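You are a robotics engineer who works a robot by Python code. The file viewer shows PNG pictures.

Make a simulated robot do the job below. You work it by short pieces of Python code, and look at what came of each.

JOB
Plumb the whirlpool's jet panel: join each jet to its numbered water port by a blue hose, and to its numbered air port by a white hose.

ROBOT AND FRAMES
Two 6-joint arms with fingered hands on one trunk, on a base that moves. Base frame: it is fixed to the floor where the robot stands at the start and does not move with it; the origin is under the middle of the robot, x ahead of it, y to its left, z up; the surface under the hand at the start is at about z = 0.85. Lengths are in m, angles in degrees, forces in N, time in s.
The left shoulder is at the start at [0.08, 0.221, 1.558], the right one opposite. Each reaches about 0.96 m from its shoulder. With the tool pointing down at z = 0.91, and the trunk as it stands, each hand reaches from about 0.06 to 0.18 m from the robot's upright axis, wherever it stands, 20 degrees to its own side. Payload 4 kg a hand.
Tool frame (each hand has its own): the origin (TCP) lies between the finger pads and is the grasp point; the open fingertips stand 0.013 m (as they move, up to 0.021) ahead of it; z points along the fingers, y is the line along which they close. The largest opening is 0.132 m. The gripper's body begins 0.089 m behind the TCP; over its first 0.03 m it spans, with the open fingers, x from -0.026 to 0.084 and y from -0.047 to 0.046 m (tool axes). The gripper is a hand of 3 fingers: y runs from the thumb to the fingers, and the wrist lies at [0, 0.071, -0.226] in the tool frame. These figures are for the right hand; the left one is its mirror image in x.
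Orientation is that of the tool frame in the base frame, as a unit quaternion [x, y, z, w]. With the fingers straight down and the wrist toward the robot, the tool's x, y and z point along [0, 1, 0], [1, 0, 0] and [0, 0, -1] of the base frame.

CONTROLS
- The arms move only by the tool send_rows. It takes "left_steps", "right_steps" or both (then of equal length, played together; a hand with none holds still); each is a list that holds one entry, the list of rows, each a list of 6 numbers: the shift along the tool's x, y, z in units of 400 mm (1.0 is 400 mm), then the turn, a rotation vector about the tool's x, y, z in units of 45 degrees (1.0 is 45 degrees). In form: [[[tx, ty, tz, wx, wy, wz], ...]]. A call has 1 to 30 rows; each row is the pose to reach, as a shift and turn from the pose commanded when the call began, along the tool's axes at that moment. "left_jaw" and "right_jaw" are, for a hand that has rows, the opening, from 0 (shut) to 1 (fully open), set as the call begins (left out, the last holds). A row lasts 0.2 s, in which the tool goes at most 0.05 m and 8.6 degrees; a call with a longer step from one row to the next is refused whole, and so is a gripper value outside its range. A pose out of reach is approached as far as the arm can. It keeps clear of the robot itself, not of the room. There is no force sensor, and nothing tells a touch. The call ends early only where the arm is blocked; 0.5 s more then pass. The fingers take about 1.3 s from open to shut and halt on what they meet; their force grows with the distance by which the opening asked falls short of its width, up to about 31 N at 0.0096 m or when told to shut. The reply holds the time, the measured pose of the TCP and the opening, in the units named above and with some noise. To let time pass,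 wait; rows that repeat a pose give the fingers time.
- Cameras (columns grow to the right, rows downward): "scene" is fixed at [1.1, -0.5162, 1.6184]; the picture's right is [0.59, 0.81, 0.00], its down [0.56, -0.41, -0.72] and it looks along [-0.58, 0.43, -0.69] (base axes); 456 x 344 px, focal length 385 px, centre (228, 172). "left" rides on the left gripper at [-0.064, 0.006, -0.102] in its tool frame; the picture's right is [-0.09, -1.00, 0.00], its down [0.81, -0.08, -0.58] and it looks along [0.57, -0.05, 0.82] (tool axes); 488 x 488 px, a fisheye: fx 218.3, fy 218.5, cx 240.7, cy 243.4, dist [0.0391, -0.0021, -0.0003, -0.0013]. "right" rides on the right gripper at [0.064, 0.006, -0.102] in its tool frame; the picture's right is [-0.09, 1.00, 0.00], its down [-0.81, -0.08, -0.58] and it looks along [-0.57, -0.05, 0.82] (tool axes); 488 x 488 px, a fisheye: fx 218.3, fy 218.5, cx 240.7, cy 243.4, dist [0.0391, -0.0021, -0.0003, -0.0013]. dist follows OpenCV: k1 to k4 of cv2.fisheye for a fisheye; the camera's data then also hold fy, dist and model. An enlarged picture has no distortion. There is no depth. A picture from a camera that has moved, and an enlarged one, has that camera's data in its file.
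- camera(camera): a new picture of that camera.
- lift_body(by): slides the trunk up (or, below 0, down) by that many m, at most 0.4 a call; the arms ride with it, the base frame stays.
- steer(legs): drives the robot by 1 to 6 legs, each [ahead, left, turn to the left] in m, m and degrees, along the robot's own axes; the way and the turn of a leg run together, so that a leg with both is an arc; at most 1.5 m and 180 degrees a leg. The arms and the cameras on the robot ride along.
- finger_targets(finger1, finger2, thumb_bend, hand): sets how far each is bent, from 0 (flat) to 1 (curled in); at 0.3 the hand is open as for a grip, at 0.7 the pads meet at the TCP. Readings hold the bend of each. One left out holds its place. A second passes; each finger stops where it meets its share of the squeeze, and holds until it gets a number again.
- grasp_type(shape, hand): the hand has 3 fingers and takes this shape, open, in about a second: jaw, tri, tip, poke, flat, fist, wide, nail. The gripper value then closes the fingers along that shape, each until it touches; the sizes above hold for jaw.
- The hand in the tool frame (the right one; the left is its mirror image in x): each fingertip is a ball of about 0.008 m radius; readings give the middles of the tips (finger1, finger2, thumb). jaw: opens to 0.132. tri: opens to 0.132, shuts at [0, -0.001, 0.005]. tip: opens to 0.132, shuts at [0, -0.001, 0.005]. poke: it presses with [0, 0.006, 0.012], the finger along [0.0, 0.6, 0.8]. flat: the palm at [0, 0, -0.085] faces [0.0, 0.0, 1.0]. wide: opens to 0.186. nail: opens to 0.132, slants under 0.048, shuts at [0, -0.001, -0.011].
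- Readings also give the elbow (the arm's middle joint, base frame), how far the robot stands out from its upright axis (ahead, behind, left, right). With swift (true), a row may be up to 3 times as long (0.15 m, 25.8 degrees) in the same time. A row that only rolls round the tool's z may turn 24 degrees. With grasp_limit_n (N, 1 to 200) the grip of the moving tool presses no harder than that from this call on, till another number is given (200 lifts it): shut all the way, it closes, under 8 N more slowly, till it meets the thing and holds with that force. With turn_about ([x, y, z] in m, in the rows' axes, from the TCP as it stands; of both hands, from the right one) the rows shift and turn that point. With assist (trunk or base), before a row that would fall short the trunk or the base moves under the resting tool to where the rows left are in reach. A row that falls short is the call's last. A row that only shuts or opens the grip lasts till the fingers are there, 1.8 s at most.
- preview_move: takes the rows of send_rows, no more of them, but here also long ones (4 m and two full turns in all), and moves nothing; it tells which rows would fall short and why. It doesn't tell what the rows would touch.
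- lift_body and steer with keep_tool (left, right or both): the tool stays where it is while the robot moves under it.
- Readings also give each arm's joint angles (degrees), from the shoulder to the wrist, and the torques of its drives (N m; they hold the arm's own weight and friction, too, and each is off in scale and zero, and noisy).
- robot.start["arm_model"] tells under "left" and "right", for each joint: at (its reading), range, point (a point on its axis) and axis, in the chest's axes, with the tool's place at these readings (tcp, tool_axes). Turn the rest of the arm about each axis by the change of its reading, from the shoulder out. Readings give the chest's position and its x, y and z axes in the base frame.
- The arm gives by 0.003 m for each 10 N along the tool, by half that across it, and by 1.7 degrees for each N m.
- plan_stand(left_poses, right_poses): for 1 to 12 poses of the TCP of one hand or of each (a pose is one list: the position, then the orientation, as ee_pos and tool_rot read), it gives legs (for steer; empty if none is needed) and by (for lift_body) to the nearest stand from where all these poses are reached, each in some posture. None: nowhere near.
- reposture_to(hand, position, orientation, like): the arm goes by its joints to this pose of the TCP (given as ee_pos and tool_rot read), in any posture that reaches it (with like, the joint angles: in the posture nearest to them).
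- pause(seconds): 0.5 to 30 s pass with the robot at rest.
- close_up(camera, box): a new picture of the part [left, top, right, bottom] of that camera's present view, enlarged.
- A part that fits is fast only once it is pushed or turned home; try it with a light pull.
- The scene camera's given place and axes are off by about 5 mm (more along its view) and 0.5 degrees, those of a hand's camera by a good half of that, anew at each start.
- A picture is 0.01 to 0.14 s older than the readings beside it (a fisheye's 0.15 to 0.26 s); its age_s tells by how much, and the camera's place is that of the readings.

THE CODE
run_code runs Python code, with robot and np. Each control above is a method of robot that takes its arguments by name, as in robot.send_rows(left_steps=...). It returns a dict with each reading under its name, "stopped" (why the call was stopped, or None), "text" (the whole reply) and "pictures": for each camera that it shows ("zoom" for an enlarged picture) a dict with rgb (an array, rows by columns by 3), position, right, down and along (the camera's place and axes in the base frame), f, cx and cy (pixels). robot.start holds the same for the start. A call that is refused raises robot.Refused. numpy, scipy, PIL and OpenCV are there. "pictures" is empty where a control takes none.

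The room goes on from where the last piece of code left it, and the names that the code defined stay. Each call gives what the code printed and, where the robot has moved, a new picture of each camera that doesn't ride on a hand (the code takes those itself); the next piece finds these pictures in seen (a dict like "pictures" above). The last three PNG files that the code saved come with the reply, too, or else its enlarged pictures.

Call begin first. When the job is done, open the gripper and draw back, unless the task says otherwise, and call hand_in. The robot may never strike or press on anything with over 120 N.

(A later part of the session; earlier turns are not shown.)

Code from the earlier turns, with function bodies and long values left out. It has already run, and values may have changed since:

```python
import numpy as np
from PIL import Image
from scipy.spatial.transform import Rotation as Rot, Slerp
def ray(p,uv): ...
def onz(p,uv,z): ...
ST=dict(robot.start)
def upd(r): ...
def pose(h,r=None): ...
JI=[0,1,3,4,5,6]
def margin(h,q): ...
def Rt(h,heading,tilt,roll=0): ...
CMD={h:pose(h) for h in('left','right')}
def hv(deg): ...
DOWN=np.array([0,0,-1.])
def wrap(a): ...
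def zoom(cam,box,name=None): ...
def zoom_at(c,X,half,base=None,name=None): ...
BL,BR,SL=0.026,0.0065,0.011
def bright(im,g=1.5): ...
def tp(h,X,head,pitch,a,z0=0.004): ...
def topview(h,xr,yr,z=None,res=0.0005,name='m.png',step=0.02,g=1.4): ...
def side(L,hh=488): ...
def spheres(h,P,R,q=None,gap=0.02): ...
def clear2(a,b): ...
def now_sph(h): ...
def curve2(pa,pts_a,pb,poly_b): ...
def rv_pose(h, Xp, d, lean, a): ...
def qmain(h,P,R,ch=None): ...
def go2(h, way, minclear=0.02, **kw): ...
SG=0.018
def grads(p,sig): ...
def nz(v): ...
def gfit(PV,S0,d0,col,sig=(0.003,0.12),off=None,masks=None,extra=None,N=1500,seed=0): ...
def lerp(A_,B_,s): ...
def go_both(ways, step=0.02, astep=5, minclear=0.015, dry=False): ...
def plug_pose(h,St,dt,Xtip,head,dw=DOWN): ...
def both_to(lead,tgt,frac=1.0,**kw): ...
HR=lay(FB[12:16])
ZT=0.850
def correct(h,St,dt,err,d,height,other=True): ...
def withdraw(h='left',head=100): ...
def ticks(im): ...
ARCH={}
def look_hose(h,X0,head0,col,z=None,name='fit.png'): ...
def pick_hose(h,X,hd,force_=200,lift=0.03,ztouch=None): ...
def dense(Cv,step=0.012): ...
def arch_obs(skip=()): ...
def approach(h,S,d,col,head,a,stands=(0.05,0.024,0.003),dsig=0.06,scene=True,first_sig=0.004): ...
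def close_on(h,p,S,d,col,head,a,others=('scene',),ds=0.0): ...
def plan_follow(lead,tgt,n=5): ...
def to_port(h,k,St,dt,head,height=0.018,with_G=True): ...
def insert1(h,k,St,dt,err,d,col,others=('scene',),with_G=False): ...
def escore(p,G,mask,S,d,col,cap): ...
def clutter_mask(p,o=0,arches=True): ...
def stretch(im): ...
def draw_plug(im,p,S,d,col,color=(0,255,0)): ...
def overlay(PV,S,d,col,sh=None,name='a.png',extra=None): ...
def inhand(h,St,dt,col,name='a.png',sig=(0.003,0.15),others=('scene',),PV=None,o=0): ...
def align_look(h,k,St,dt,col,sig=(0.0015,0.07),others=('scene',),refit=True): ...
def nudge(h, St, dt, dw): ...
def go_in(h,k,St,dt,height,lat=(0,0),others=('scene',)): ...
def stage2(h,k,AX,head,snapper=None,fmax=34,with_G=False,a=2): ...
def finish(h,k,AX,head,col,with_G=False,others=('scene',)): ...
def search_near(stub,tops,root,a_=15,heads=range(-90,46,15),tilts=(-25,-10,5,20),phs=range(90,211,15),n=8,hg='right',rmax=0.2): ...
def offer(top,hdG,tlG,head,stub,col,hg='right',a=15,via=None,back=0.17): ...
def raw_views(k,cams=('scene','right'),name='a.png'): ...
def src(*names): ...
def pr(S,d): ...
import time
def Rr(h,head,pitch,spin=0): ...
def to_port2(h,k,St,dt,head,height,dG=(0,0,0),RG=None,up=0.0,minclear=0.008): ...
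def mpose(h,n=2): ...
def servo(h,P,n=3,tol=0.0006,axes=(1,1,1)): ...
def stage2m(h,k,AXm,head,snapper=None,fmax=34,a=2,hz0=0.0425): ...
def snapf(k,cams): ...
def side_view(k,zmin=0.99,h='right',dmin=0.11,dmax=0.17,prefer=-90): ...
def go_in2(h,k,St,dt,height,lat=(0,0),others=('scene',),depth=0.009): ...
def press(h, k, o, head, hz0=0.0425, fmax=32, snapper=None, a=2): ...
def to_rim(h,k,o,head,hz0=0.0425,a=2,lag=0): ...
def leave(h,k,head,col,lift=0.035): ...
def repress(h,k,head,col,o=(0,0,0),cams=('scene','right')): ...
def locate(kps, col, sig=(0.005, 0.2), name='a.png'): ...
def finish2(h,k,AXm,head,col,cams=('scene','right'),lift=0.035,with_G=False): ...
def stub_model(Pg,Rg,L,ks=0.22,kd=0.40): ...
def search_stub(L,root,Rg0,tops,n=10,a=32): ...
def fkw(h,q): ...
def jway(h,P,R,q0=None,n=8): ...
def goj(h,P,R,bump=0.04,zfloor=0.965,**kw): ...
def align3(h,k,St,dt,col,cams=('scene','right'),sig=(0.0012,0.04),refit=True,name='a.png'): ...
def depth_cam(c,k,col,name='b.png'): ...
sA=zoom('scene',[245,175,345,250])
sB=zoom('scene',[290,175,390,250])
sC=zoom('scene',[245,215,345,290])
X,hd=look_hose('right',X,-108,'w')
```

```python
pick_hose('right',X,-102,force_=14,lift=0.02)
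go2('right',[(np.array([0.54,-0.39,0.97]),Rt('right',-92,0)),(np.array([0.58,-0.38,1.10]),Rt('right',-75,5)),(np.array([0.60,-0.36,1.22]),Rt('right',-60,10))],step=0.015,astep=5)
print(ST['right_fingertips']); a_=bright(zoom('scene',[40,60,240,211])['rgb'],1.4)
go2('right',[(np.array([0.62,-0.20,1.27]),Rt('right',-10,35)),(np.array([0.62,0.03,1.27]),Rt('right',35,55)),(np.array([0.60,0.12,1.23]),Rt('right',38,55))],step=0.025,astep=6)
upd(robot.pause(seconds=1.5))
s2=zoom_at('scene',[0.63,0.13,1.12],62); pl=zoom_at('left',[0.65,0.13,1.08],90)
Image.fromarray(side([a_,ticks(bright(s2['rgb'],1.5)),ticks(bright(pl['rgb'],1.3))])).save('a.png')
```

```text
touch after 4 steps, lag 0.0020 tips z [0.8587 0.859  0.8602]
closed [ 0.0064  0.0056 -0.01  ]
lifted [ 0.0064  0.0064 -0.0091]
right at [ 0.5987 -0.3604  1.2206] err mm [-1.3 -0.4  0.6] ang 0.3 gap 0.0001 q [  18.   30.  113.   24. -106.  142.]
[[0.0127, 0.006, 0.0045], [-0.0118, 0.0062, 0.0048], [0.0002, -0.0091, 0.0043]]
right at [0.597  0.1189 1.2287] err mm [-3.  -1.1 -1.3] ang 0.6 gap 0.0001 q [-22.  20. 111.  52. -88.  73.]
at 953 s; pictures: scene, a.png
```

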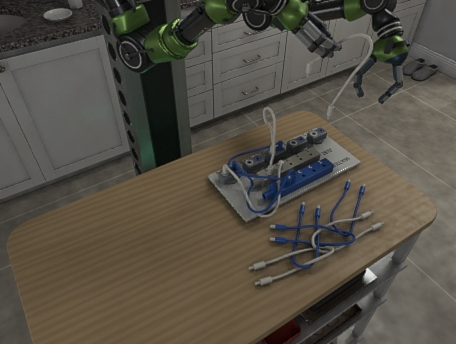

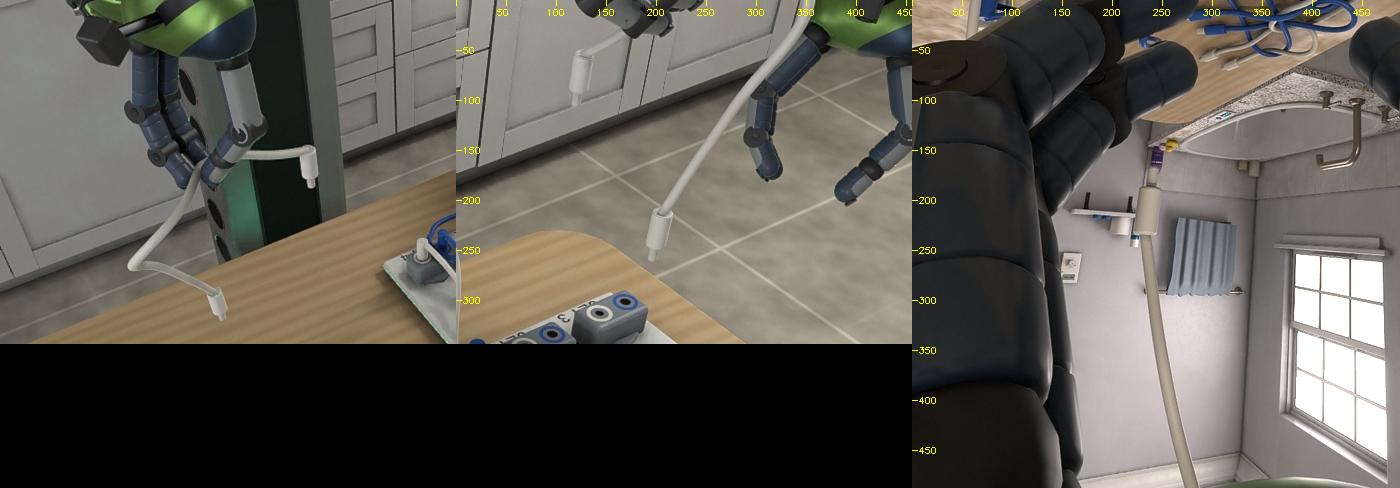

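```python
S,d=locate([('left',pl,(234,233),(241,169)),('scene',s2,(205,212),(196,260))],'w')
Pg,Rg=pose('right')
for HD in (100,108,116):
  for A_ in (15,22,30):
    P,R=rv_pose('left',S-SG*d,d,hv(HD),A_); q=qmain('left',P,R)
    print(HD,A_,np.round(q[JI]),round(margin('left',q)),round(clear2(spheres('left',P,R,q,0.03),now_sph('right')),3))
```

```text
(array([0.6327, 0.1138, 1.0973]), [1.0, 1.0]) (array([0.6327, 0.1139, 1.0608]), [0.1, 0.1]) len 36.5
S [0.6321 0.1165 1.0716] d [ 0.0011 -0.005  -1.    ] [0.64 0.5 ] from G [ 0.0352 -0.0023 -0.1572]
100 15 [  -7.   21.  101.    0.  -79. -158.] 14 -0.02
100 22 [  -4.   19.  101.    8.  -76. -157.] 15 -0.007
100 30 [  -0.   18.  101.   16.  -73. -157.] 15 0.009
108 15 [  -8.   20.  102.   -6.  -80. -149.] 23 -0.023
108 22 [  -5.   18.  103.    1.  -76. -148.] 24 -0.012
108 30 [  -2.   16.  104.    9.  -72. -148.] 24 0.004
116 15 [ -10.   20.  102.  -12.  -81. -141.] 31 -0.028
116 22 [  -7.   17.  104.   -6.  -77. -140.] 32 -0.018
116 30 [  -4.   14.  106.    1.  -72. -139.] 33 -0.005
at 953 s; pictures: a.png
```

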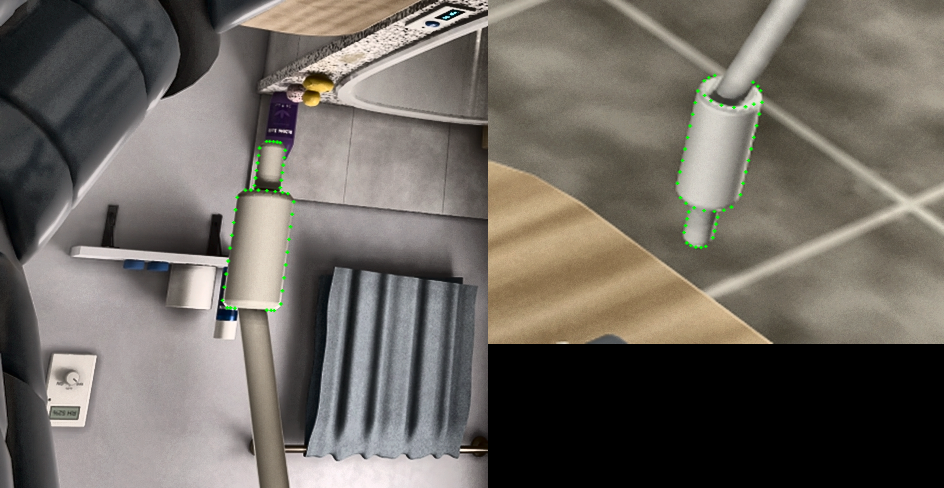

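```python
go2('right',(np.array([0.575,0.10,1.19]),Rt('right',42,82)),step=0.025,astep=6); upd(robot.pause(seconds=1.5))
s2=zoom_at('scene',[0.64,0.13,1.08],50); pl=zoom_at('left',[0.65,0.13,1.06],80)
Image.fromarray(side([ticks(bright(s2['rgb'],1.5)),ticks(bright(pl['rgb'],1.3))])).save('b.png')
def hunt(X0,col,cams=('left','scene'),r=0.03,dsig=0.02,d0=DOWN,name='a.png'):
    # coarse search for a hanging plug around X0 (shoulder), then a fine fit
    V=[zoom_at(c,X0-0.007*d0,30 if c=='scene' else 70) for c in cams]
    g=np.arange(-r,r+1e-6,0.002); G_=np.stack(np.meshgrid(g,g,g,indexing='ij'),-1).reshape(-1,3)+X0; D=np.tile(d0,(len(G_),1))
    sc=sum(escore(p,grads(p,max(0.9,0.9*p['f']*0.001/np.linalg.norm(X0-p['position']))),None,G_,D,col,0.18) for p in V)
    S=G_[np.argmax(sc)]
    V=[zoom_at(c,S-0.007*d0,20 if c=='scene' else 41) for c in cams]
    S,d,sh,q=gfit(V,S,d0,col,(0.002,dsig),off=[1e-5]+[0.0012]*(len(V)-1)); overlay(V,S,d,col,sh,name); print('S',S,'d',d,q,'from G',S-pose('right')[0]); return S,d
t_=time.time(); S,d=hunt(np.array([0.645,0.13,1.05]),'w'); print(time.time()-t_)
```

```text
right at [0.5734 0.1005 1.188 ] err mm [-1.6  0.5 -2. ] ang 0.5 gap 0.0001 q [-18.   3. 109.  74. -70.  32.]
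S [0.6143 0.1067 1.0527] d [-0.0007  0.0036 -1.    ] [0.49 0.56] from G [ 0.0413  0.0062 -0.1355]
13.389530658721924
at 956 s; pictures: scene, b.png, a.png
```

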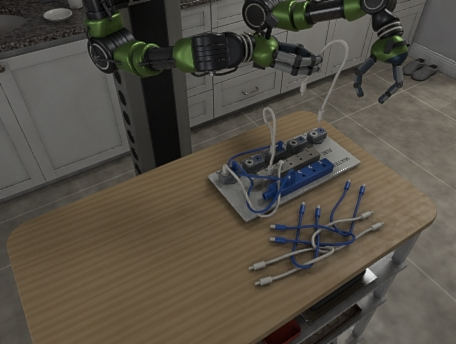

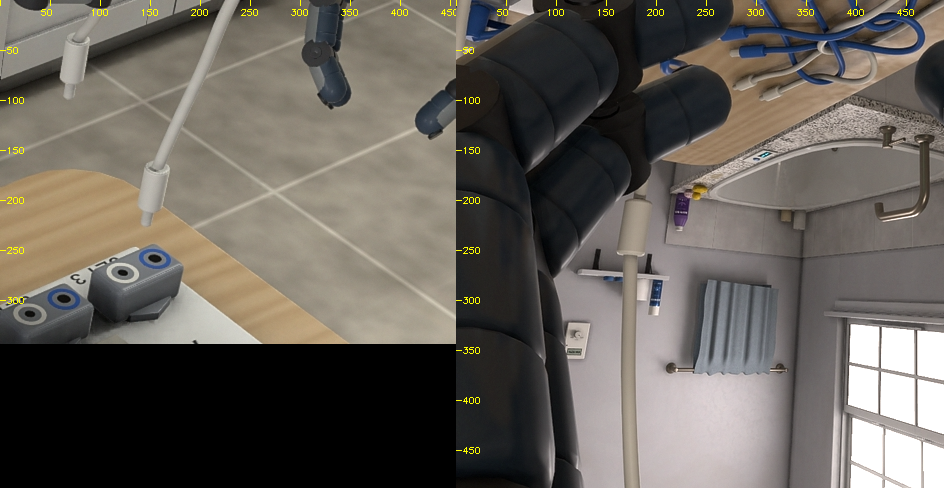

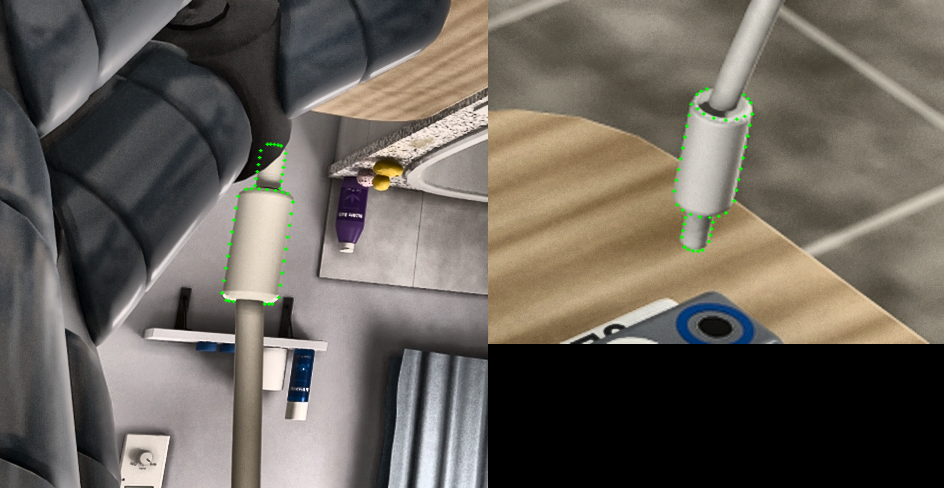

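```python
for HD in (90,96,102):
  for A_ in (25,32,38):
    P,R=rv_pose('left',S-SG*d,d,hv(HD),A_); q=qmain('left',P,R)
    print(HD,A_,np.round(q[JI]),round(margin('left',q)),round(clear2(spheres('left',P,R,q,0.03),now_sph('right')),3))
```

```text
90 25 [  -2.   17.  100.   18.  -75. -167.] 5 0.011
90 32 [   1.   17.   99.   26.  -73. -167.] 5 0.023
90 38 [   3.   16.   97.   32.  -71. -168.] 4 0.034
96 25 [  -3.   16.  102.   13.  -74. -160.] 12 0.008
96 32 [  -0.   15.  101.   21.  -71. -161.] 11 0.019
96 38 [   2.   14.  100.   27.  -69. -161.] 11 0.03
102 25 [  -4.   15.  104.    8.  -73. -154.] 18 0.003
102 32 [  -1.   13.  104.   15.  -70. -154.] 18 0.015
102 38 [   1.   12.  103.   22.  -67. -155.] 17 0.026
at 956 s; pictures: none, as the robot has not moved
```

```python
HD=99; A_=34
P,R=rv_pose('left',S-SG*d,d,hv(HD),A_)
go2('left',(P+0.085*hv(HD),R),step=0.03,jaw=0.25)
S,d,p=approach('left',S,d,'w',HD,A_,stands=(0.04,0.016,0.003),dsig=0.02)
```

```text
left at [0.6028 0.1943 1.0732] err mm [-1.3  0.9 -0.8] ang 0.4 gap 0.0329 q [  11.   12.  104.   28.  -74. -167.]
0.04 [0.6126 0.1066 1.051 ] [-0.  0. -1.] moved [-1.7 -0.1 -1.6] [0.67 0.57]
0.016 [0.6129 0.1064 1.0519] [-0.    0.01 -1.  ] moved [ 0.3 -0.2  0.9] [0.7  0.58 0.67]
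0.003 [0.6135 0.1062 1.0522] [-0.01  0.01 -1.  ] moved [ 0.6 -0.2  0.3] [0.64 0.58 0.7 ]
in tool (array([0.0019, 0.0035, 0.0055]), array([-0.5616,  0.0067,  0.8274]))
at 963 s; pictures: scene, a.png
```

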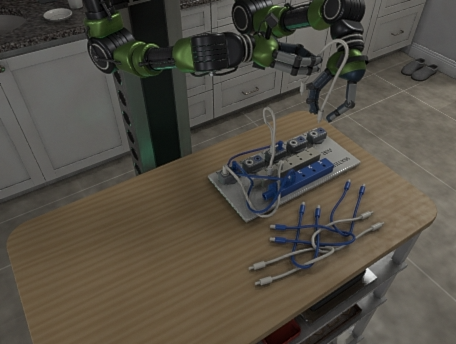

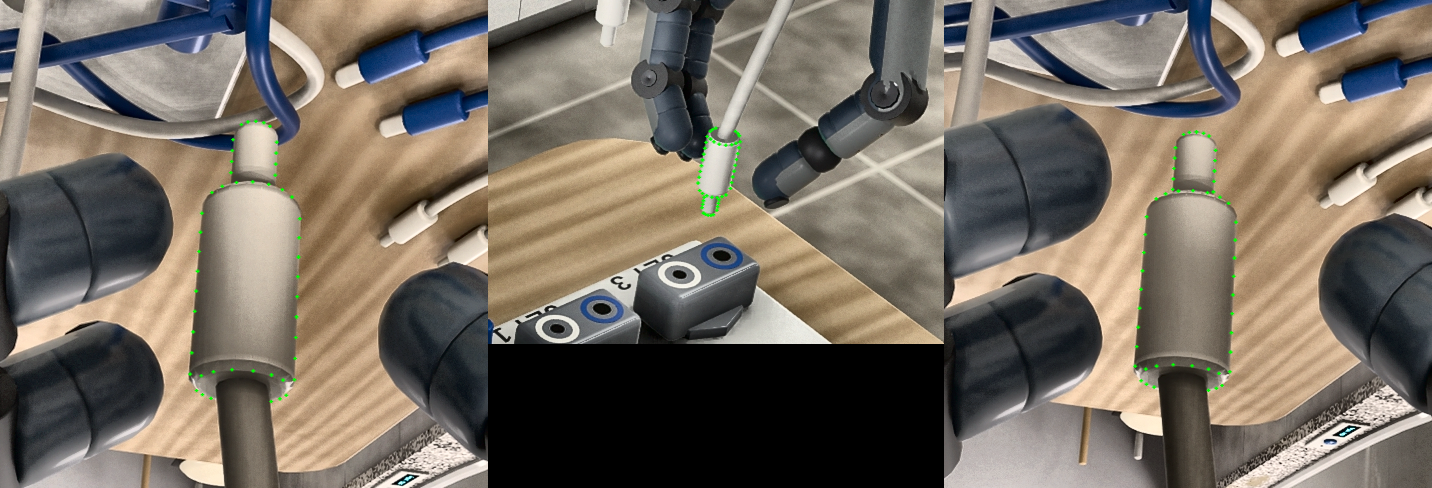

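```python
St,dt,PV=close_on('left',p,S,d,'w',HD,A_,ds=0.0)
s2=zoom_at('scene',[0.54,0.03,0.99],55); pl=zoom_at('left',[0.54,0.03,0.98],110)
Image.fromarray(side([ticks(bright(s2['rgb'],1.5)),ticks(bright(pl['rgb'],1.3))])).save('b.png')
```

```text
[[-0.012, 0.011, 0.0052], [0.0115, 0.0057, 0.0043], [-0.0004, -0.0122, 0.0037]] 0.0056
in hand: shoulder [-7.1  1.5 20.3] dir [-0.357  0.005  0.934] tip [-11.4   1.5  31.5] a 21 s 16.7 q [0.65 0.47] sh [array([-0.4, -0.3,  0.2])]
at 967 s; pictures: scene, a.png, b.png
```

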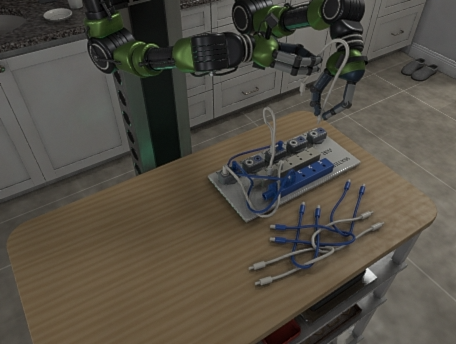

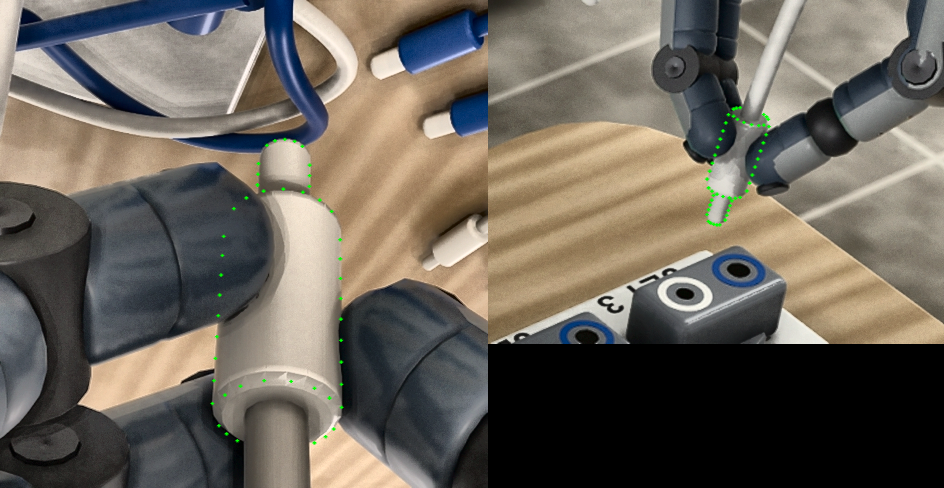

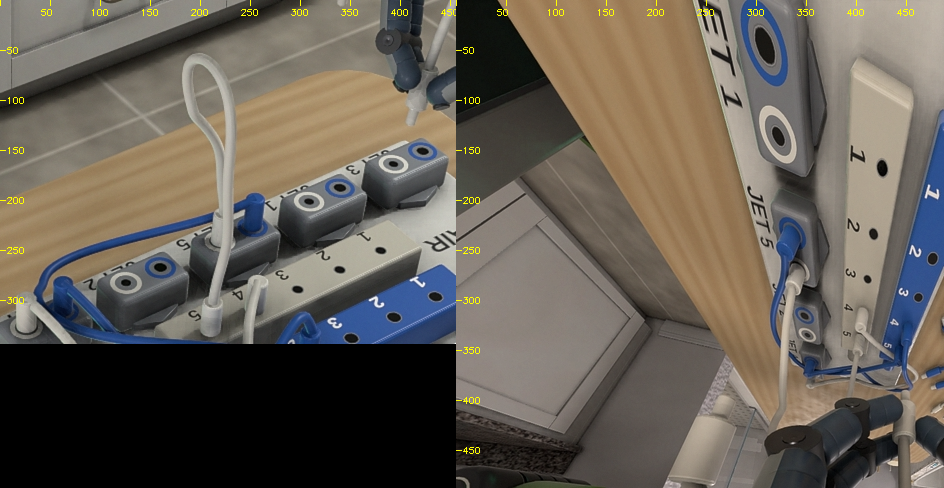

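```python
print([np.round(onz(s2,(200,58),z),3) for z in (1.04,1.06,1.08)])
def plan_G(h,tgt,St,dt,dist=(0.13,0.185),stub=0.075,n=3000,dang=35,aw=1.0):
    o='left' if h=='right' else 'right'; ql=qmain(h,*tgt); sl=spheres(h,*tgt,ql,0.01); ao=arch_obs(); top=tgt[0]+tgt[1]@(St-BL*dt)
    P0,R0=CMD[h]; rel0=CMD[o][0]-(P0+R0@(St-BL*dt)); rs=np.random.RandomState(0); out=[]
    for i in range(n):
        r=rel0+rs.uniform(-1,1,3)*[0.06,0.06,0.04]
        if not dist[0]<np.linalg.norm(r)<dist[1]: continue
        rv=rs.randn(3); rv*=np.radians(rs.uniform(0,dang))/np.linalg.norm(rv); Rg=Rot.from_rotvec(rv).as_matrix()@CMD[o][1]; Pg=top+r
        q=qmain(o,Pg,Rg)
        if q is None or margin(o,q)<8: continue
        sg=spheres(o,Pg,Rg,q,0.0); c1=clear2(sl,sg); c2=clear2(sg,ao)
        out.append((min(c1,0.035)+aw*min(c2,0.02)-0.12*np.linalg.norm(r-rel0)-0.0001*np.degrees(np.linalg.norm(rv)),np.round(r,3),np.round(np.degrees(rv)),round(c1,3),round(c2,3),(Pg,Rg)))
    out.sort(key=lambda o:-o[0]); print('G',out[0][1:5],np.round(out[0][5][0],3)); return out[0][5]
k='A2'; HD=104
tgt=plug_pose('left',St,dt,HR[k]+[0,0,0.0],HD); g=plan_G('left',tgt,St,dt)
u=np.array([0,0,1.])
go_both([{'left':(tgt[0]+0.09*u,tgt[1]),'right':(g[0]+0.09*u,g[1])},{'left':(tgt[0]+0.04*u,tgt[1]),'right':(g[0]+0.04*u,g[1])}],step=0.015,astep=4,minclear=0.008)
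St,dt,PV=inhand('left',St,dt,'w',sig=(0.0015,0.07))
```

```text
[array([0.49 , 0.045, 1.04 ]), array([0.512, 0.026, 1.06 ]), array([0.533, 0.006, 1.08 ])]
G (array([-0.007, -0.06 ,  0.152]), array([-0.,  0., -0.]), np.float64(0.046), np.float64(0.021)) [0.57  0.047 1.083]
both: rows 9 clear 0.025 margin 15 {'left': [-7.0, 5.0, 99.0, 1.0, -59.0, -151.0], 'right': [-10.0, -0.0, 101.0, 80.0, -74.0, 19.0]}
in hand: shoulder [-6.4  1.  19.6] dir [-0.316 -0.019  0.949] tip [-10.2   0.8  31. ] a 18 s 15.7 q [0.61 0.5 ] sh [array([-0.4, -0.3,  0.1])]
at 971 s; pictures: scene, a.png
```

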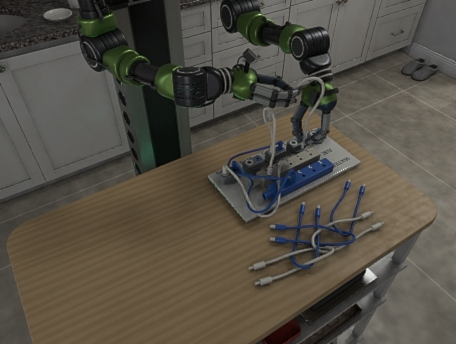

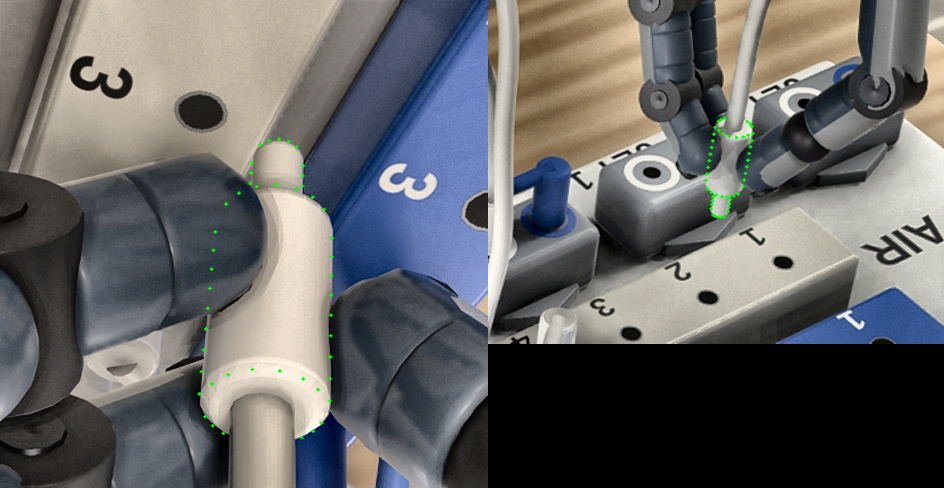

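```python
def descend(h,k,St,dt,col,HD,cams=('scene',),G=True,h1=0.012,refit=True):
    lag=(CMD[h][0]-pose(h)[0])*[1,1,0]; tg=plug_pose(h,St,dt,HR[k]+[0.001,0.0,h1]+lag,HD)
    if G: both_to(h,tg,step=0.01,astep=3)
    else: go2(h,tg,step=0.01,astep=3,quiet=True)
    err,d,PV=align3(h,k,St,dt,col,cams=cams,name='c.png',refit=refit)
    correct(h,St,dt,err,d,0.003,other=G)
    err,d,PV=align3(h,k,St,dt,col,cams=cams,refit=refit)
    Image.fromarray(side([stretch(bright(zoom_at(c,HR[k]+[0,0,0.006],41 if c!='scene' else 12)['rgb'],1.3)) for c in (h,)+tuple(cams)])).save('b.png')
    return err,d
err,d=descend('left',k,St,dt,'w',HD)
```

```text
both: rows 4 clear 0.046 margin 20 {'left': [-8.0, 7.0, 93.0, -0.0, -57.0, -152.0], 'right': [-9.0, 0.0, 95.0, 84.0, -73.0, 14.0]}
[('left', [1.0, -0.7, 1.1], 3, True), ('scene', [0.1, 0.1, -0.1], 7, True)]
tip-hole: kinematic [ 2.2  1.3 12. ] fitted [ 2.8 -0.7 12.5] tilt [ 0.5 -2.2] [0.48 0.35]
both: rows 2 clear 0.046 margin 20 {'left': [-9.0, 7.0, 92.0, -3.0, -57.0, -151.0], 'right': [-9.0, 0.0, 92.0, 87.0, -74.0, 11.0]}
[('left', [1.5, 1.3, -0.2], 2, False), ('scene', [-0.1, 0.1, -0.1], 5, False)]
tip-hole: kinematic [-0.4  2.3  2.5] fitted [-0.7  0.6  3.1] tilt [-0.1 -0.2] [0.46 0.34]
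at 982 s; pictures: scene, c.png, a.png, b.png
```

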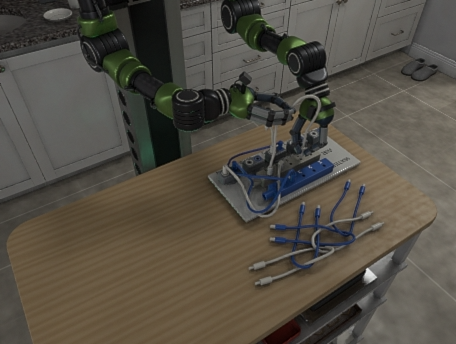

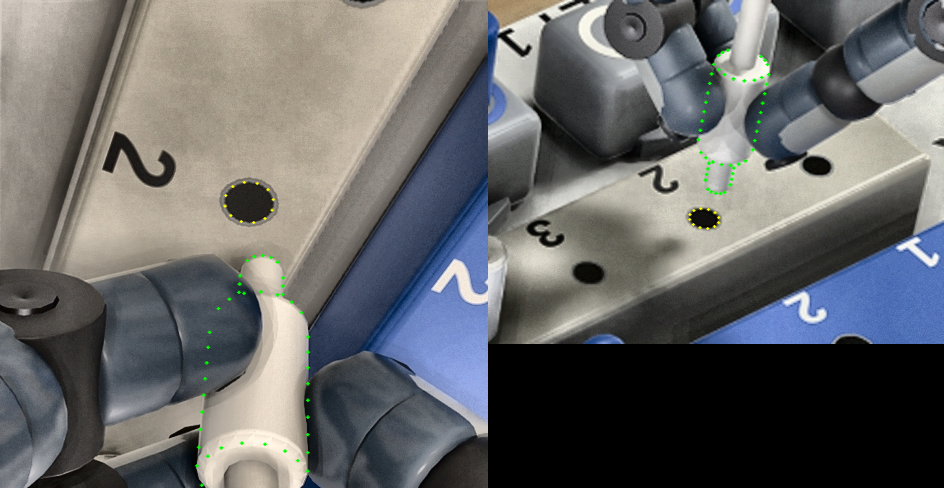

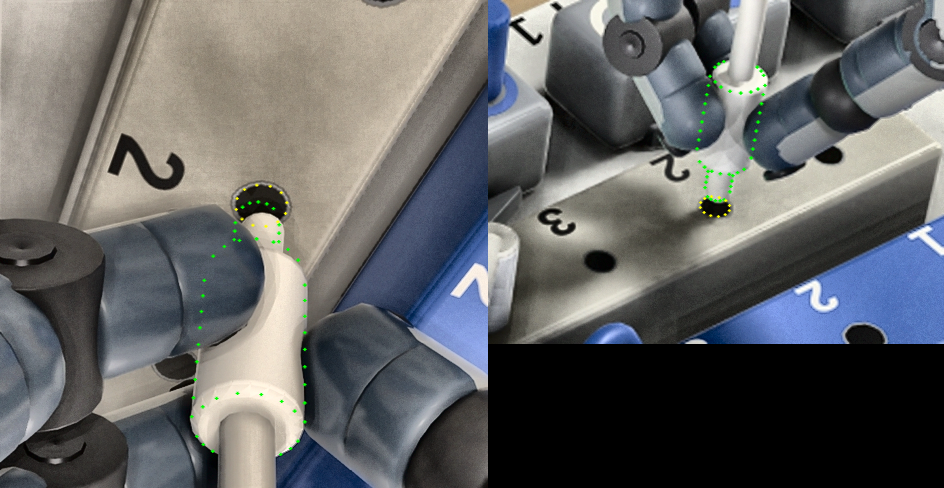

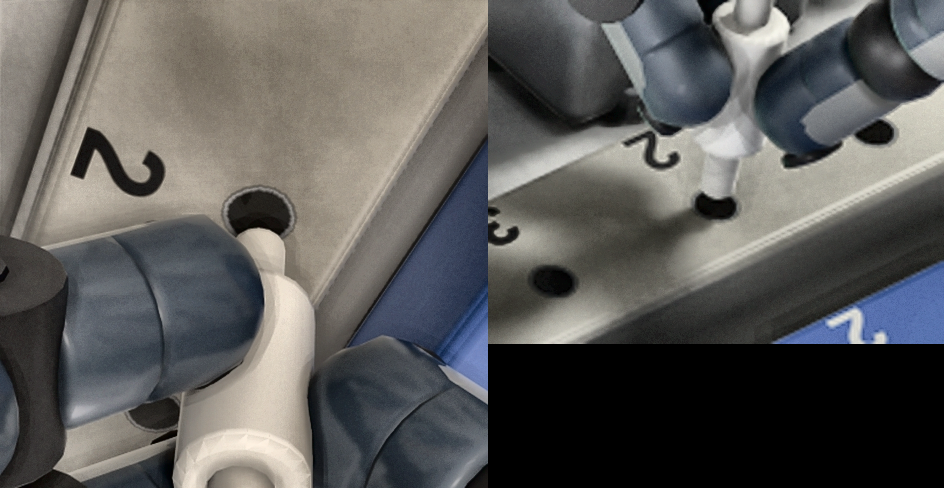

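```python
AXm=go_in2('left',k,St,dt,0.004,lat=(0,0.0003))
```

```text
stage1 (cmd, meas, F) [(1.5, -0.3, 1.6), (4.0, 2.2, 2.9), (6.5, 4.6, 5.6), (9.0, 5.6, 6.8)]
axis (measured) [-1.1  2.   0.8]
at 989 s; pictures: scene, b.png
```

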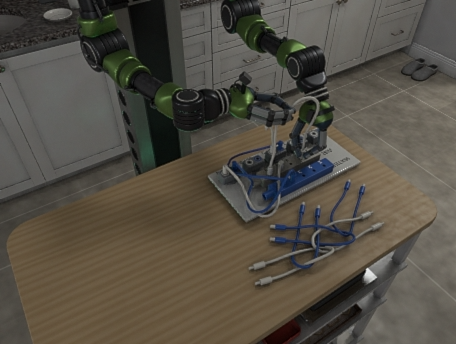

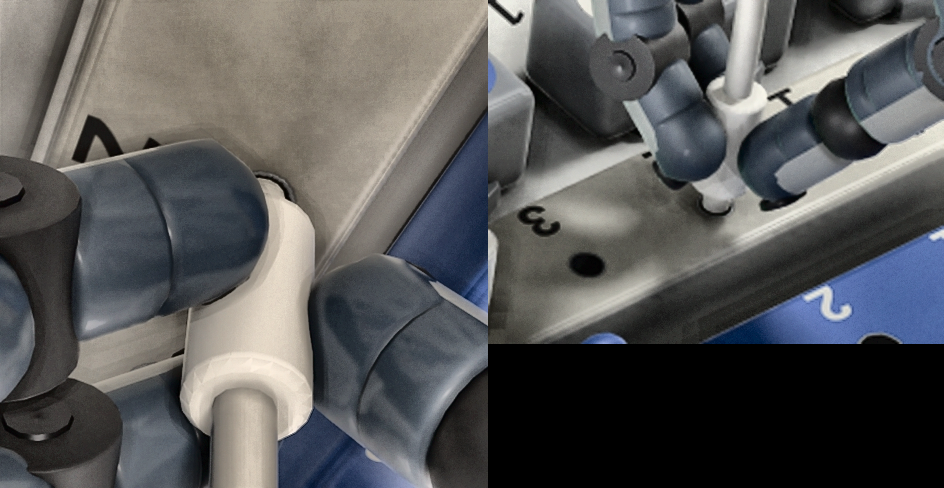

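```python
S,d,PV=finish2('left',k,AXm,HD,'w',cams=('scene',),with_G=True)
s2=zoom_at('scene',[0.55,0.05,1.0],60); Image.fromarray(ticks(bright(s2['rgb'],1.5))).save('c.png'); print(pose('right'))
```

```text
G aside 0.01
both: rows 4 clear 0.023 margin 22 {'left': [-15.0, 11.0, 90.0, -19.0, -65.0, -147.0], 'right': [-7.0, 1.0, 88.0, 88.0, -75.0, 8.0]}
servo [0.7 0.3 0.4]
press (tips above face, F, x, y) [(37.8, 11.0, 0.9, -0.8), (36.7, 9.0, -0.4, 0.7), (36.2, 14.0, -0.4, 0.3), (32.7, 14.0, 1.4, -1.0), (30.3, 11.0, -0.3, -0.7), (27.9, 14.0, 1.6, 0.6), (28.4, 16.0, 1.1, -0.5), (21.2, 5.0, -0.3, -0.3)]
A2 shoulder above face 0.1 mm tilt [ 0.9 -0.4] [0.55 0.35] ['A1', 'W1', 'A3', 'W3', 'J1w', 'J1a']
(array([0.5764, 0.028 , 1.065 ]), array([[ 0.1481,  0.6639,  0.733 ],
       [ 0.0237, -0.7434,  0.6685],
       [ 0.9887, -0.0816, -0.1258]]))
at 1008 s; pictures: scene, b.png, a.png, c.png
```

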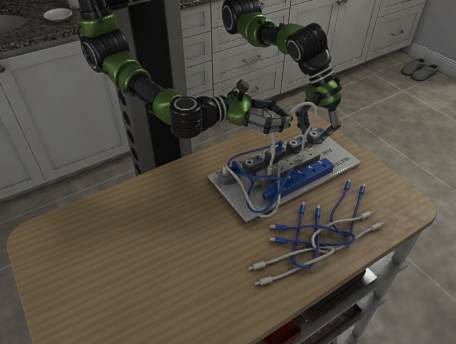

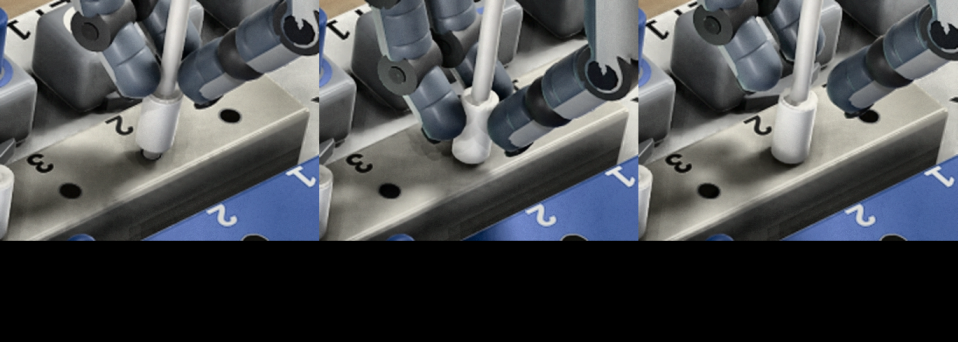

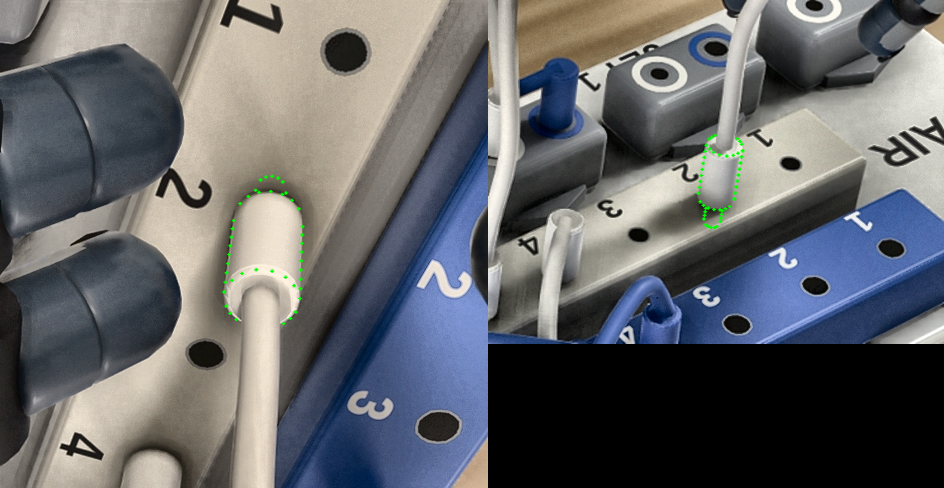

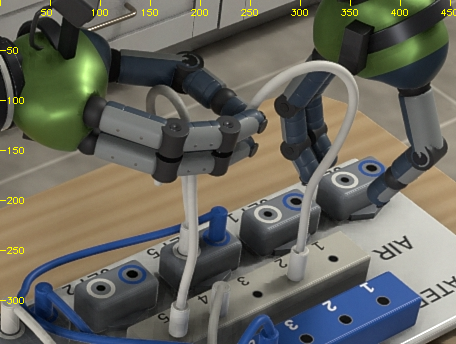

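```python
P,R=CMD['left']; go2('left',[(P+0.04*hv(HD)+[0,0,0.03],R),tp('left',[0.50,0.27,1.04],118,90,35)],step=0.03,jaw=0.6)
P,R=CMD['right']; go2('right',[(P+[0,0.005,0.05],R),(P+[-0.02,0.07,0.055],R),(np.array([0.53,0.125,1.11]),R)],step=0.015)
upd(robot.pause(seconds=1.5)); Pg,Rg=pose('right')
s2=zoom_at('scene',[0.54,0.08,1.03],62); pl=zoom_at('left',Pg+[0,0,-0.07],90)
Image.fromarray(side([ticks(bright(s2['rgb'],1.5)),ticks(bright(pl['rgb'],1.3))])).save('b.png')
```

```text
left at [0.4981 0.2717 1.0424] err mm [-0.8 -0.3 -0.9] ang 0.4 gap 0.0794 q [  24.   -7.  121.   25.  -68. -162.]
right at [0.5259 0.123  1.1099] err mm [-4.1 -2.  -0.1] ang 0.3 gap 0.0001 q [-23.  -4. 102.  82. -60.  18.]
at 1014 s; pictures: scene, b.png
```

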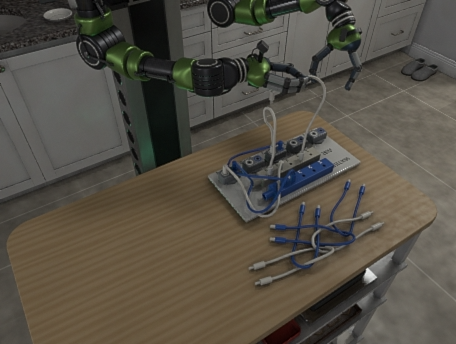

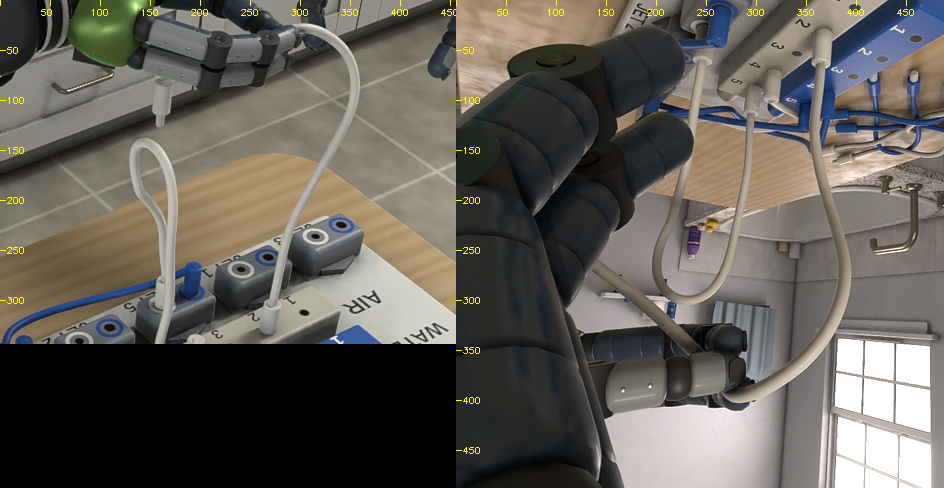

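```python
a1=curve2(pl,[(247,62),(233,130),(222,190),(205,240),(202,275),(215,297),(232,300)],s2,[(164,280),(163,240),(158,210),(143,185),(134,165),(137,148),(147,143)])
a2=curve2(pl,[(295,120),(292,180),(283,230),(268,275),(250,295)],s2,[(161,342),(168,300),(171,260),(172,200),(168,165),(158,148)])
print(a1,a2); ARCH['A5']=np.vstack([HR['J5a'],a1,a2[::-1],HR['A5']])
go2('left',tp('left',[0.43,0.24,1.04],112,90,35),step=0.03,jaw=0.6); upd(robot.pause(seconds=0.5))
o_,d_=ray(s2,(161,112)); X0=o_+d_*(1.03-o_[2])/d_[2]; print(X0)
pl=zoom_at('left',X0,80)
Image.fromarray(side([ticks(bright(s2['rgb'],1.5)),ticks(bright(pl['rgb'],1.3))])).save('b.png')
```

```text
[[0.5109 0.0592 0.9201]
 [0.5117 0.0509 0.9682]
 [0.5144 0.0362 1.0067]
 [0.5124 0.0199 1.0391]
 [0.5154 0.0156 1.0619]
 [0.5292 0.0034 1.075 ]
 [0.5374 0.0069 1.0784]] [[ 0.5696  0.0057  0.9291]
 [ 0.577  -0.0009  0.9784]
 [ 0.5746 -0.0007  1.0203]
 [ 0.5656  0.0035  1.0563]
 [ 0.5517  0.0103  1.0721]]
left at [0.4285 0.2398 1.0426] err mm [-0.6 -2.3 -0.7] ang 0.2 gap 0.0794 q [  26.  -17.  129.   31.  -71. -170.]
[0.457  0.0898 1.03  ]
at 1016 s; pictures: scene, b.png
```

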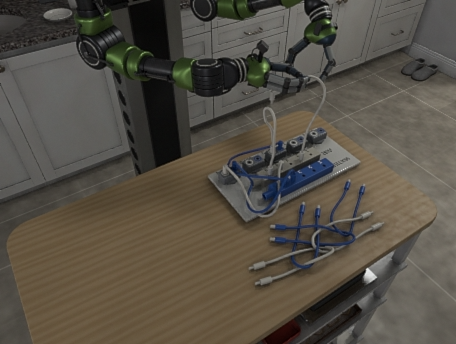

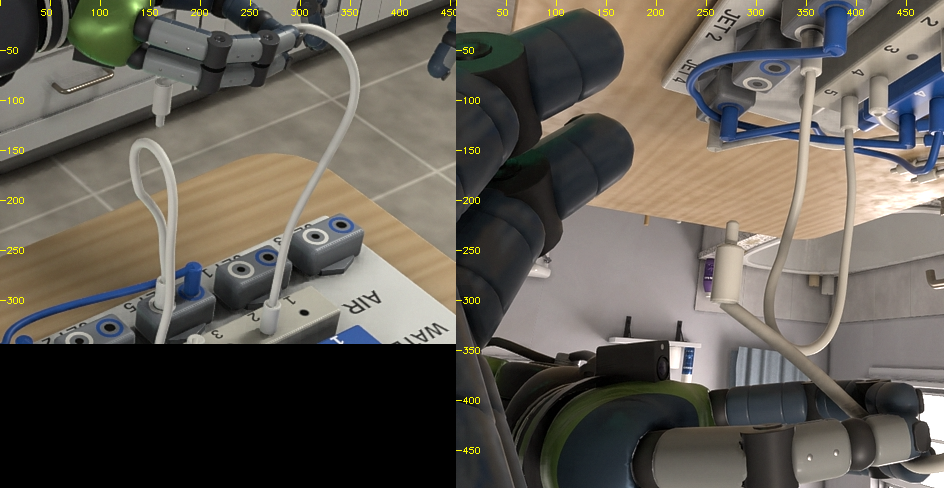

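```python
S,d=locate([('left',pl,(269,302),(277,224)),('scene',s2,(163,82),(160,124))],'w',sig=(0.004,0.02))
Pg,Rg=pose('right'); top=S-BL*d; stub=Rg.T@(top-Pg); print('stub in G',stub,np.linalg.norm(stub))
def search_offer(stub,root,box,n=8,T=25,phs=(100,115,130,145,160,180),As=(20,32),dang=130,rmax=0.19,Rg0=None,avoid=None):
    out=[]; rs=np.random.RandomState(0); ao=arch_obs(); t0=time.time(); Rg0=CMD['right'][1] if Rg0 is None else Rg0
    u=nz(stub-[0,0,0.005]); lo,hi=np.array(box[0]),np.array(box[1])
    while time.time()-t0<T:
        rv=rs.randn(3); ang=rs.uniform(0,dang); rv*=np.radians(ang)/np.linalg.norm(rv); Rg=Rot.from_rotvec(rv).as_matrix()@Rg0
        top=rs.uniform(lo,hi); Pg=top-Rg@stub
        teth=np.linalg.norm(Pg-0.05*Rg@u-(HR[root]+[0,0,0.06]))
        if teth>rmax or (Rg@u)[2]>0.6: continue
        qg=qmain('right',Pg,Rg)
        if qg is None or margin('right',qg)<8: continue
        sg=spheres('right',Pg,Rg,qg,0); cg=min(clear2(sg,ao),(sg[0][:,2]-sg[1]).min()-0.93)
        if cg<-0.005: continue
        for ph in phs:
          for a in As:
            P,R=rv_pose('left',top-[0,0,BL-SG],DOWN,hv(ph),a); q=qmain('left',P,R)
            if q is None or margin('left',q)<8 or q[6]>0: continue
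            sl=spheres('left',P,R,q,0.03); c=clear2(sl,sg)
            if c<0.008: continue
            ca=clear2(sl,ao); dev=abs(wrap(np.degrees(np.arctan2(*(Pg-top)[1::-1]))-(ph+206)))
            out.append((round(min(c,0.03)+min(ca,0.015)+min(cg,0.015)-0.00008*ang-0.0002*(a-20)-0.0003*max(0,dev-30)-0.1*max(0,teth-0.14),4),np.round(top,3).tolist(),np.round(Pg,3).tolist(),round(ang),np.round(Rg[:,2],2).tolist(),ph,a,np.round([c,ca,cg,teth],3).tolist(),round(dev),round(margin('right',qg)),round(margin('left',q)),Pg,Rg))
    out.sort(key=lambda o:-o[0])
    for o in out[:n]: print(o[:11])
    return out
OUT=search_offer(stub,'A2',((0.42,0.06,0.97),(0.52,0.18,1.08)))
```

```text
(array([0.4639, 0.0834, 1.0608]), [0.8, 0.8]) (array([0.4639, 0.0841, 1.025 ]), [0.7, 0.7]) len 35.8
S [0.4641 0.0843 1.0352] d [ 0.0038  0.0055 -1.    ] [0.54 0.54] from G [-0.0614 -0.0388 -0.0749]
stub in G [-0.0582 -0.0079 -0.065 ] 0.087663106002135
(np.float64(0.046), [0.499, 0.162, 1.035], [0.569, 0.186, 0.987], 70, [0.18, 0.38, -0.91], 160, 32, [0.024, 0.093, 0.027, 0.097], 13, 48, 23)
(np.float64(0.0438), [0.51, 0.124, 1.066], [0.583, 0.104, 1.021], 81, [0.48, 0.32, -0.81], 115, 32, [0.023, 0.075, 0.024, 0.064], 24, 41, 23)
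(np.float64(0.0433), [0.51, 0.124, 1.066], [0.583, 0.104, 1.021], 81, [0.48, 0.32, -0.81], 115, 20, [0.02, 0.073, 0.024, 0.064], 24, 41, 24)
(np.float64(0.043), [0.494, 0.173, 1.067], [0.569, 0.172, 1.022], 72, [0.3, 0.14, -0.94], 145, 32, [0.021, 0.116, 0.071, 0.084], 9, 49, 17)
(np.float64(0.0428), [0.479, 0.18, 1.059], [0.56, 0.177, 1.025], 66, [0.47, 0.32, -0.82], 130, 32, [0.02, 0.125, 0.07, 0.091], 22, 55, 17)
(np.float64(0.0422), [0.495, 0.148, 1.065], [0.576, 0.138, 1.031], 69, [0.5, 0.3, -0.81], 130, 32, [0.02, 0.095, 0.054, 0.076], 17, 52, 19)
(np.float64(0.042), [0.439, 0.172, 1.079], [0.512, 0.164, 1.03], 87, [0.48, 0.52, -0.7], 115, 20, [0.02, 0.146, 0.037, 0.076], 33, 36, 11)
(np.float64(0.0419), [0.461, 0.114, 1.064], [0.532, 0.161, 1.039], 54, [0.25, 0.63, -0.73], 160, 32, [0.019, 0.075, 0.036, 0.107], 27, 40, 17)
at 1016 s; pictures: a.png
```

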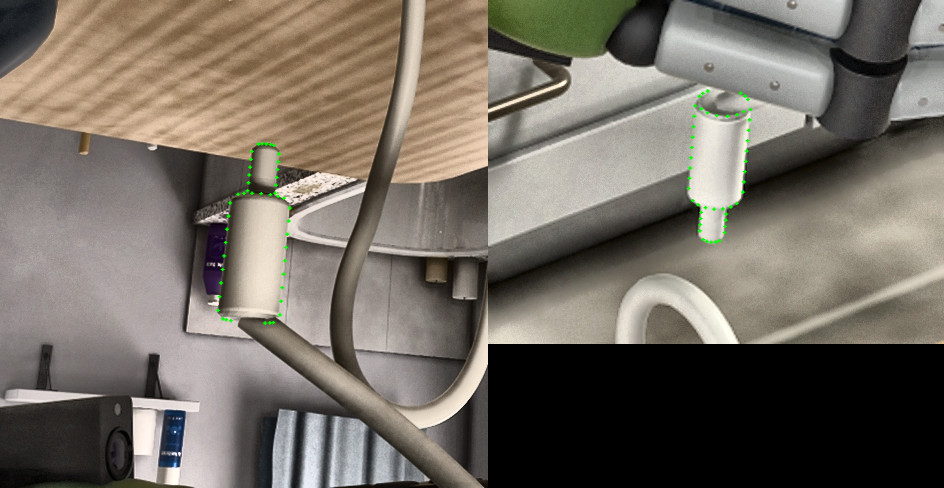

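```python
OUT=search_offer(stub,'A2',((0.44,0.05,1.09),(0.52,0.15,1.14)),phs=(100,110,120,130,145),As=(20,30),T=30,rmax=0.17)
```

```text
(np.float64(0.0448), [0.508, 0.108, 1.112], [0.579, 0.088, 1.066], 80, [0.35, 0.15, -0.92], 130, 30, [0.023, 0.074, 0.023, 0.099], 8, 39, 17)
(np.float64(0.0445), [0.517, 0.147, 1.134], [0.589, 0.13, 1.088], 79, [0.37, 0.21, -0.91], 130, 30, [0.023, 0.117, 0.068, 0.12], 11, 37, 15)
(np.float64(0.0444), [0.515, 0.083, 1.132], [0.592, 0.09, 1.092], 72, [0.4, 0.54, -0.74], 130, 20, [0.02, 0.066, 0.023, 0.129], 30, 47, 20)
(np.float64(0.0443), [0.454, 0.115, 1.109], [0.527, 0.109, 1.06], 81, [0.38, 0.44, -0.81], 120, 30, [0.023, 0.105, 0.025, 0.078], 30, 39, 10)
(np.float64(0.0443), [0.515, 0.083, 1.132], [0.592, 0.09, 1.092], 72, [0.4, 0.54, -0.74], 130, 30, [0.022, 0.068, 0.023, 0.129], 30, 47, 17)
(np.float64(0.0442), [0.496, 0.147, 1.114], [0.571, 0.142, 1.069], 76, [0.38, 0.38, -0.84], 130, 30, [0.022, 0.111, 0.063, 0.101], 20, 46, 14)
(np.float64(0.0441), [0.476, 0.121, 1.098], [0.549, 0.12, 1.049], 75, [0.25, 0.17, -0.95], 145, 30, [0.022, 0.086, 0.045, 0.068], 8, 41, 13)
(np.float64(0.044), [0.501, 0.118, 1.126], [0.568, 0.087, 1.079], 87, [0.46, 0.21, -0.86], 110, 30, [0.023, 0.096, 0.024, 0.108], 19, 19, 17)
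at 1016 s; pictures: none, as the robot has not moved
```

```python
o=OUT[2]; top=np.array(o[1]); Pg1,Rg1=o[11],o[12]; HD=128; A_=24
P,R=rv_pose('left',top-[0,0,BL-SG],DOWN,hv(HD),A_)
go2('left',[(np.array([0.43,0.28,1.10]),Rt('left',122,-25))],step=0.03,jaw=0.25)
mid=lerp(CMD['right'],(Pg1,Rg1),0.5)
go2('right',[(mid[0]+[0,0.01,0.01],mid[1]),(Pg1,Rg1)],step=0.015,astep=5)
go2('left',(P+0.075*hv(HD),R),step=0.03); upd(robot.pause(seconds=1.5))
s2=zoom_at('scene',[0.55,0.08,1.05],62); pl=zoom_at('left',top-[0,0,0.02],80)
Image.fromarray(side([ticks(bright(s2['rgb'],1.5)),ticks(bright(pl['rgb'],1.3))])).save('b.png')
```

```text
left at [0.429  0.2799 1.0995] err mm [-1.  -0.1 -0.5] ang 0.3 gap 0.0393 q [  23.  -11.  139.   13.  -83. -158.]
right at [0.5909 0.0884 1.0912] err mm [-1.3 -2.  -0.7] ang 0.6 gap 0.0001 q [-18.   9. 101.  62. -55. 109.]
left at [0.469  0.1457 1.1281] err mm [-1.6  0.2  0.4] ang 0.3 gap 0.0343 q [ -10.   -5.  139.  -16.  -90. -129.]
at 1024 s; pictures: scene, b.png
```

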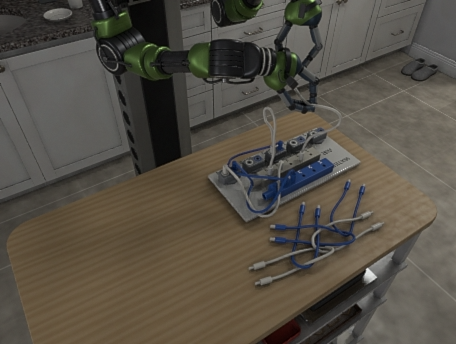

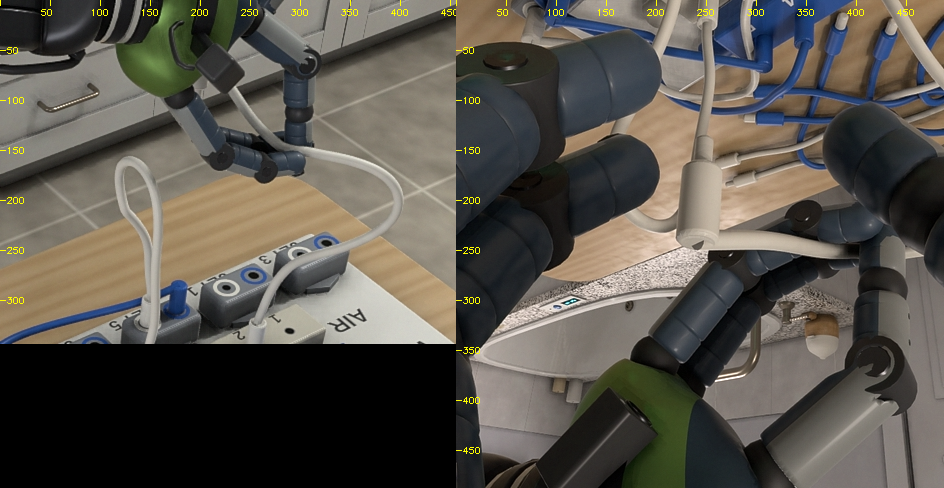

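```python
S,d,sh,q=gfit([zoom_at('left',top-[0,0,0.015],60)],top-[0,0,BL],DOWN,'w',(0.008,0.02),N=3000); print(S,d,q)
Pg=pose('right')[0]; print('hose heading',np.degrees(np.arctan2(*(Pg-S)[1::-1])))
for HD in (135,145,155,165):
  for A_ in (18,26):
    P,R=rv_pose('left',S-SG*d,d,hv(HD),A_); q=qmain('left',P,R)
    print(HD,A_,np.round(q[JI]),round(margin('left',q)),round(clear2(spheres('left',P,R,q,0.03),now_sph('right')),3))
```

```text
[0.5083 0.0877 1.0921] [-0.019   0.0083 -0.9998] [0.48]
hose heading 0.38700852016132015
135 18 [ -21.    6.  125.  -30.  -98. -121.] 17 0.027
135 26 [ -19.    2.  128.  -26.  -91. -116.] 19 0.032
145 18 [ -24.    7.  123.  -37. -103. -113.] 12 0.02
145 26 [ -23.    2.  127.  -34.  -96. -107.] 19 0.027
155 18 [ -26.    9.  122.  -43. -108. -105.] 7 0.014
155 26 [ -26.    4.  126.  -41. -102.  -99.] 13 0.02
165 18 [ -27.   10.  119.  -48. -114.  -98.] 1 0.007
165 26 [ -29.    6.  123.  -48. -108.  -92.] 7 0.013
at 1024 s; pictures: 2047_zoom.png
```

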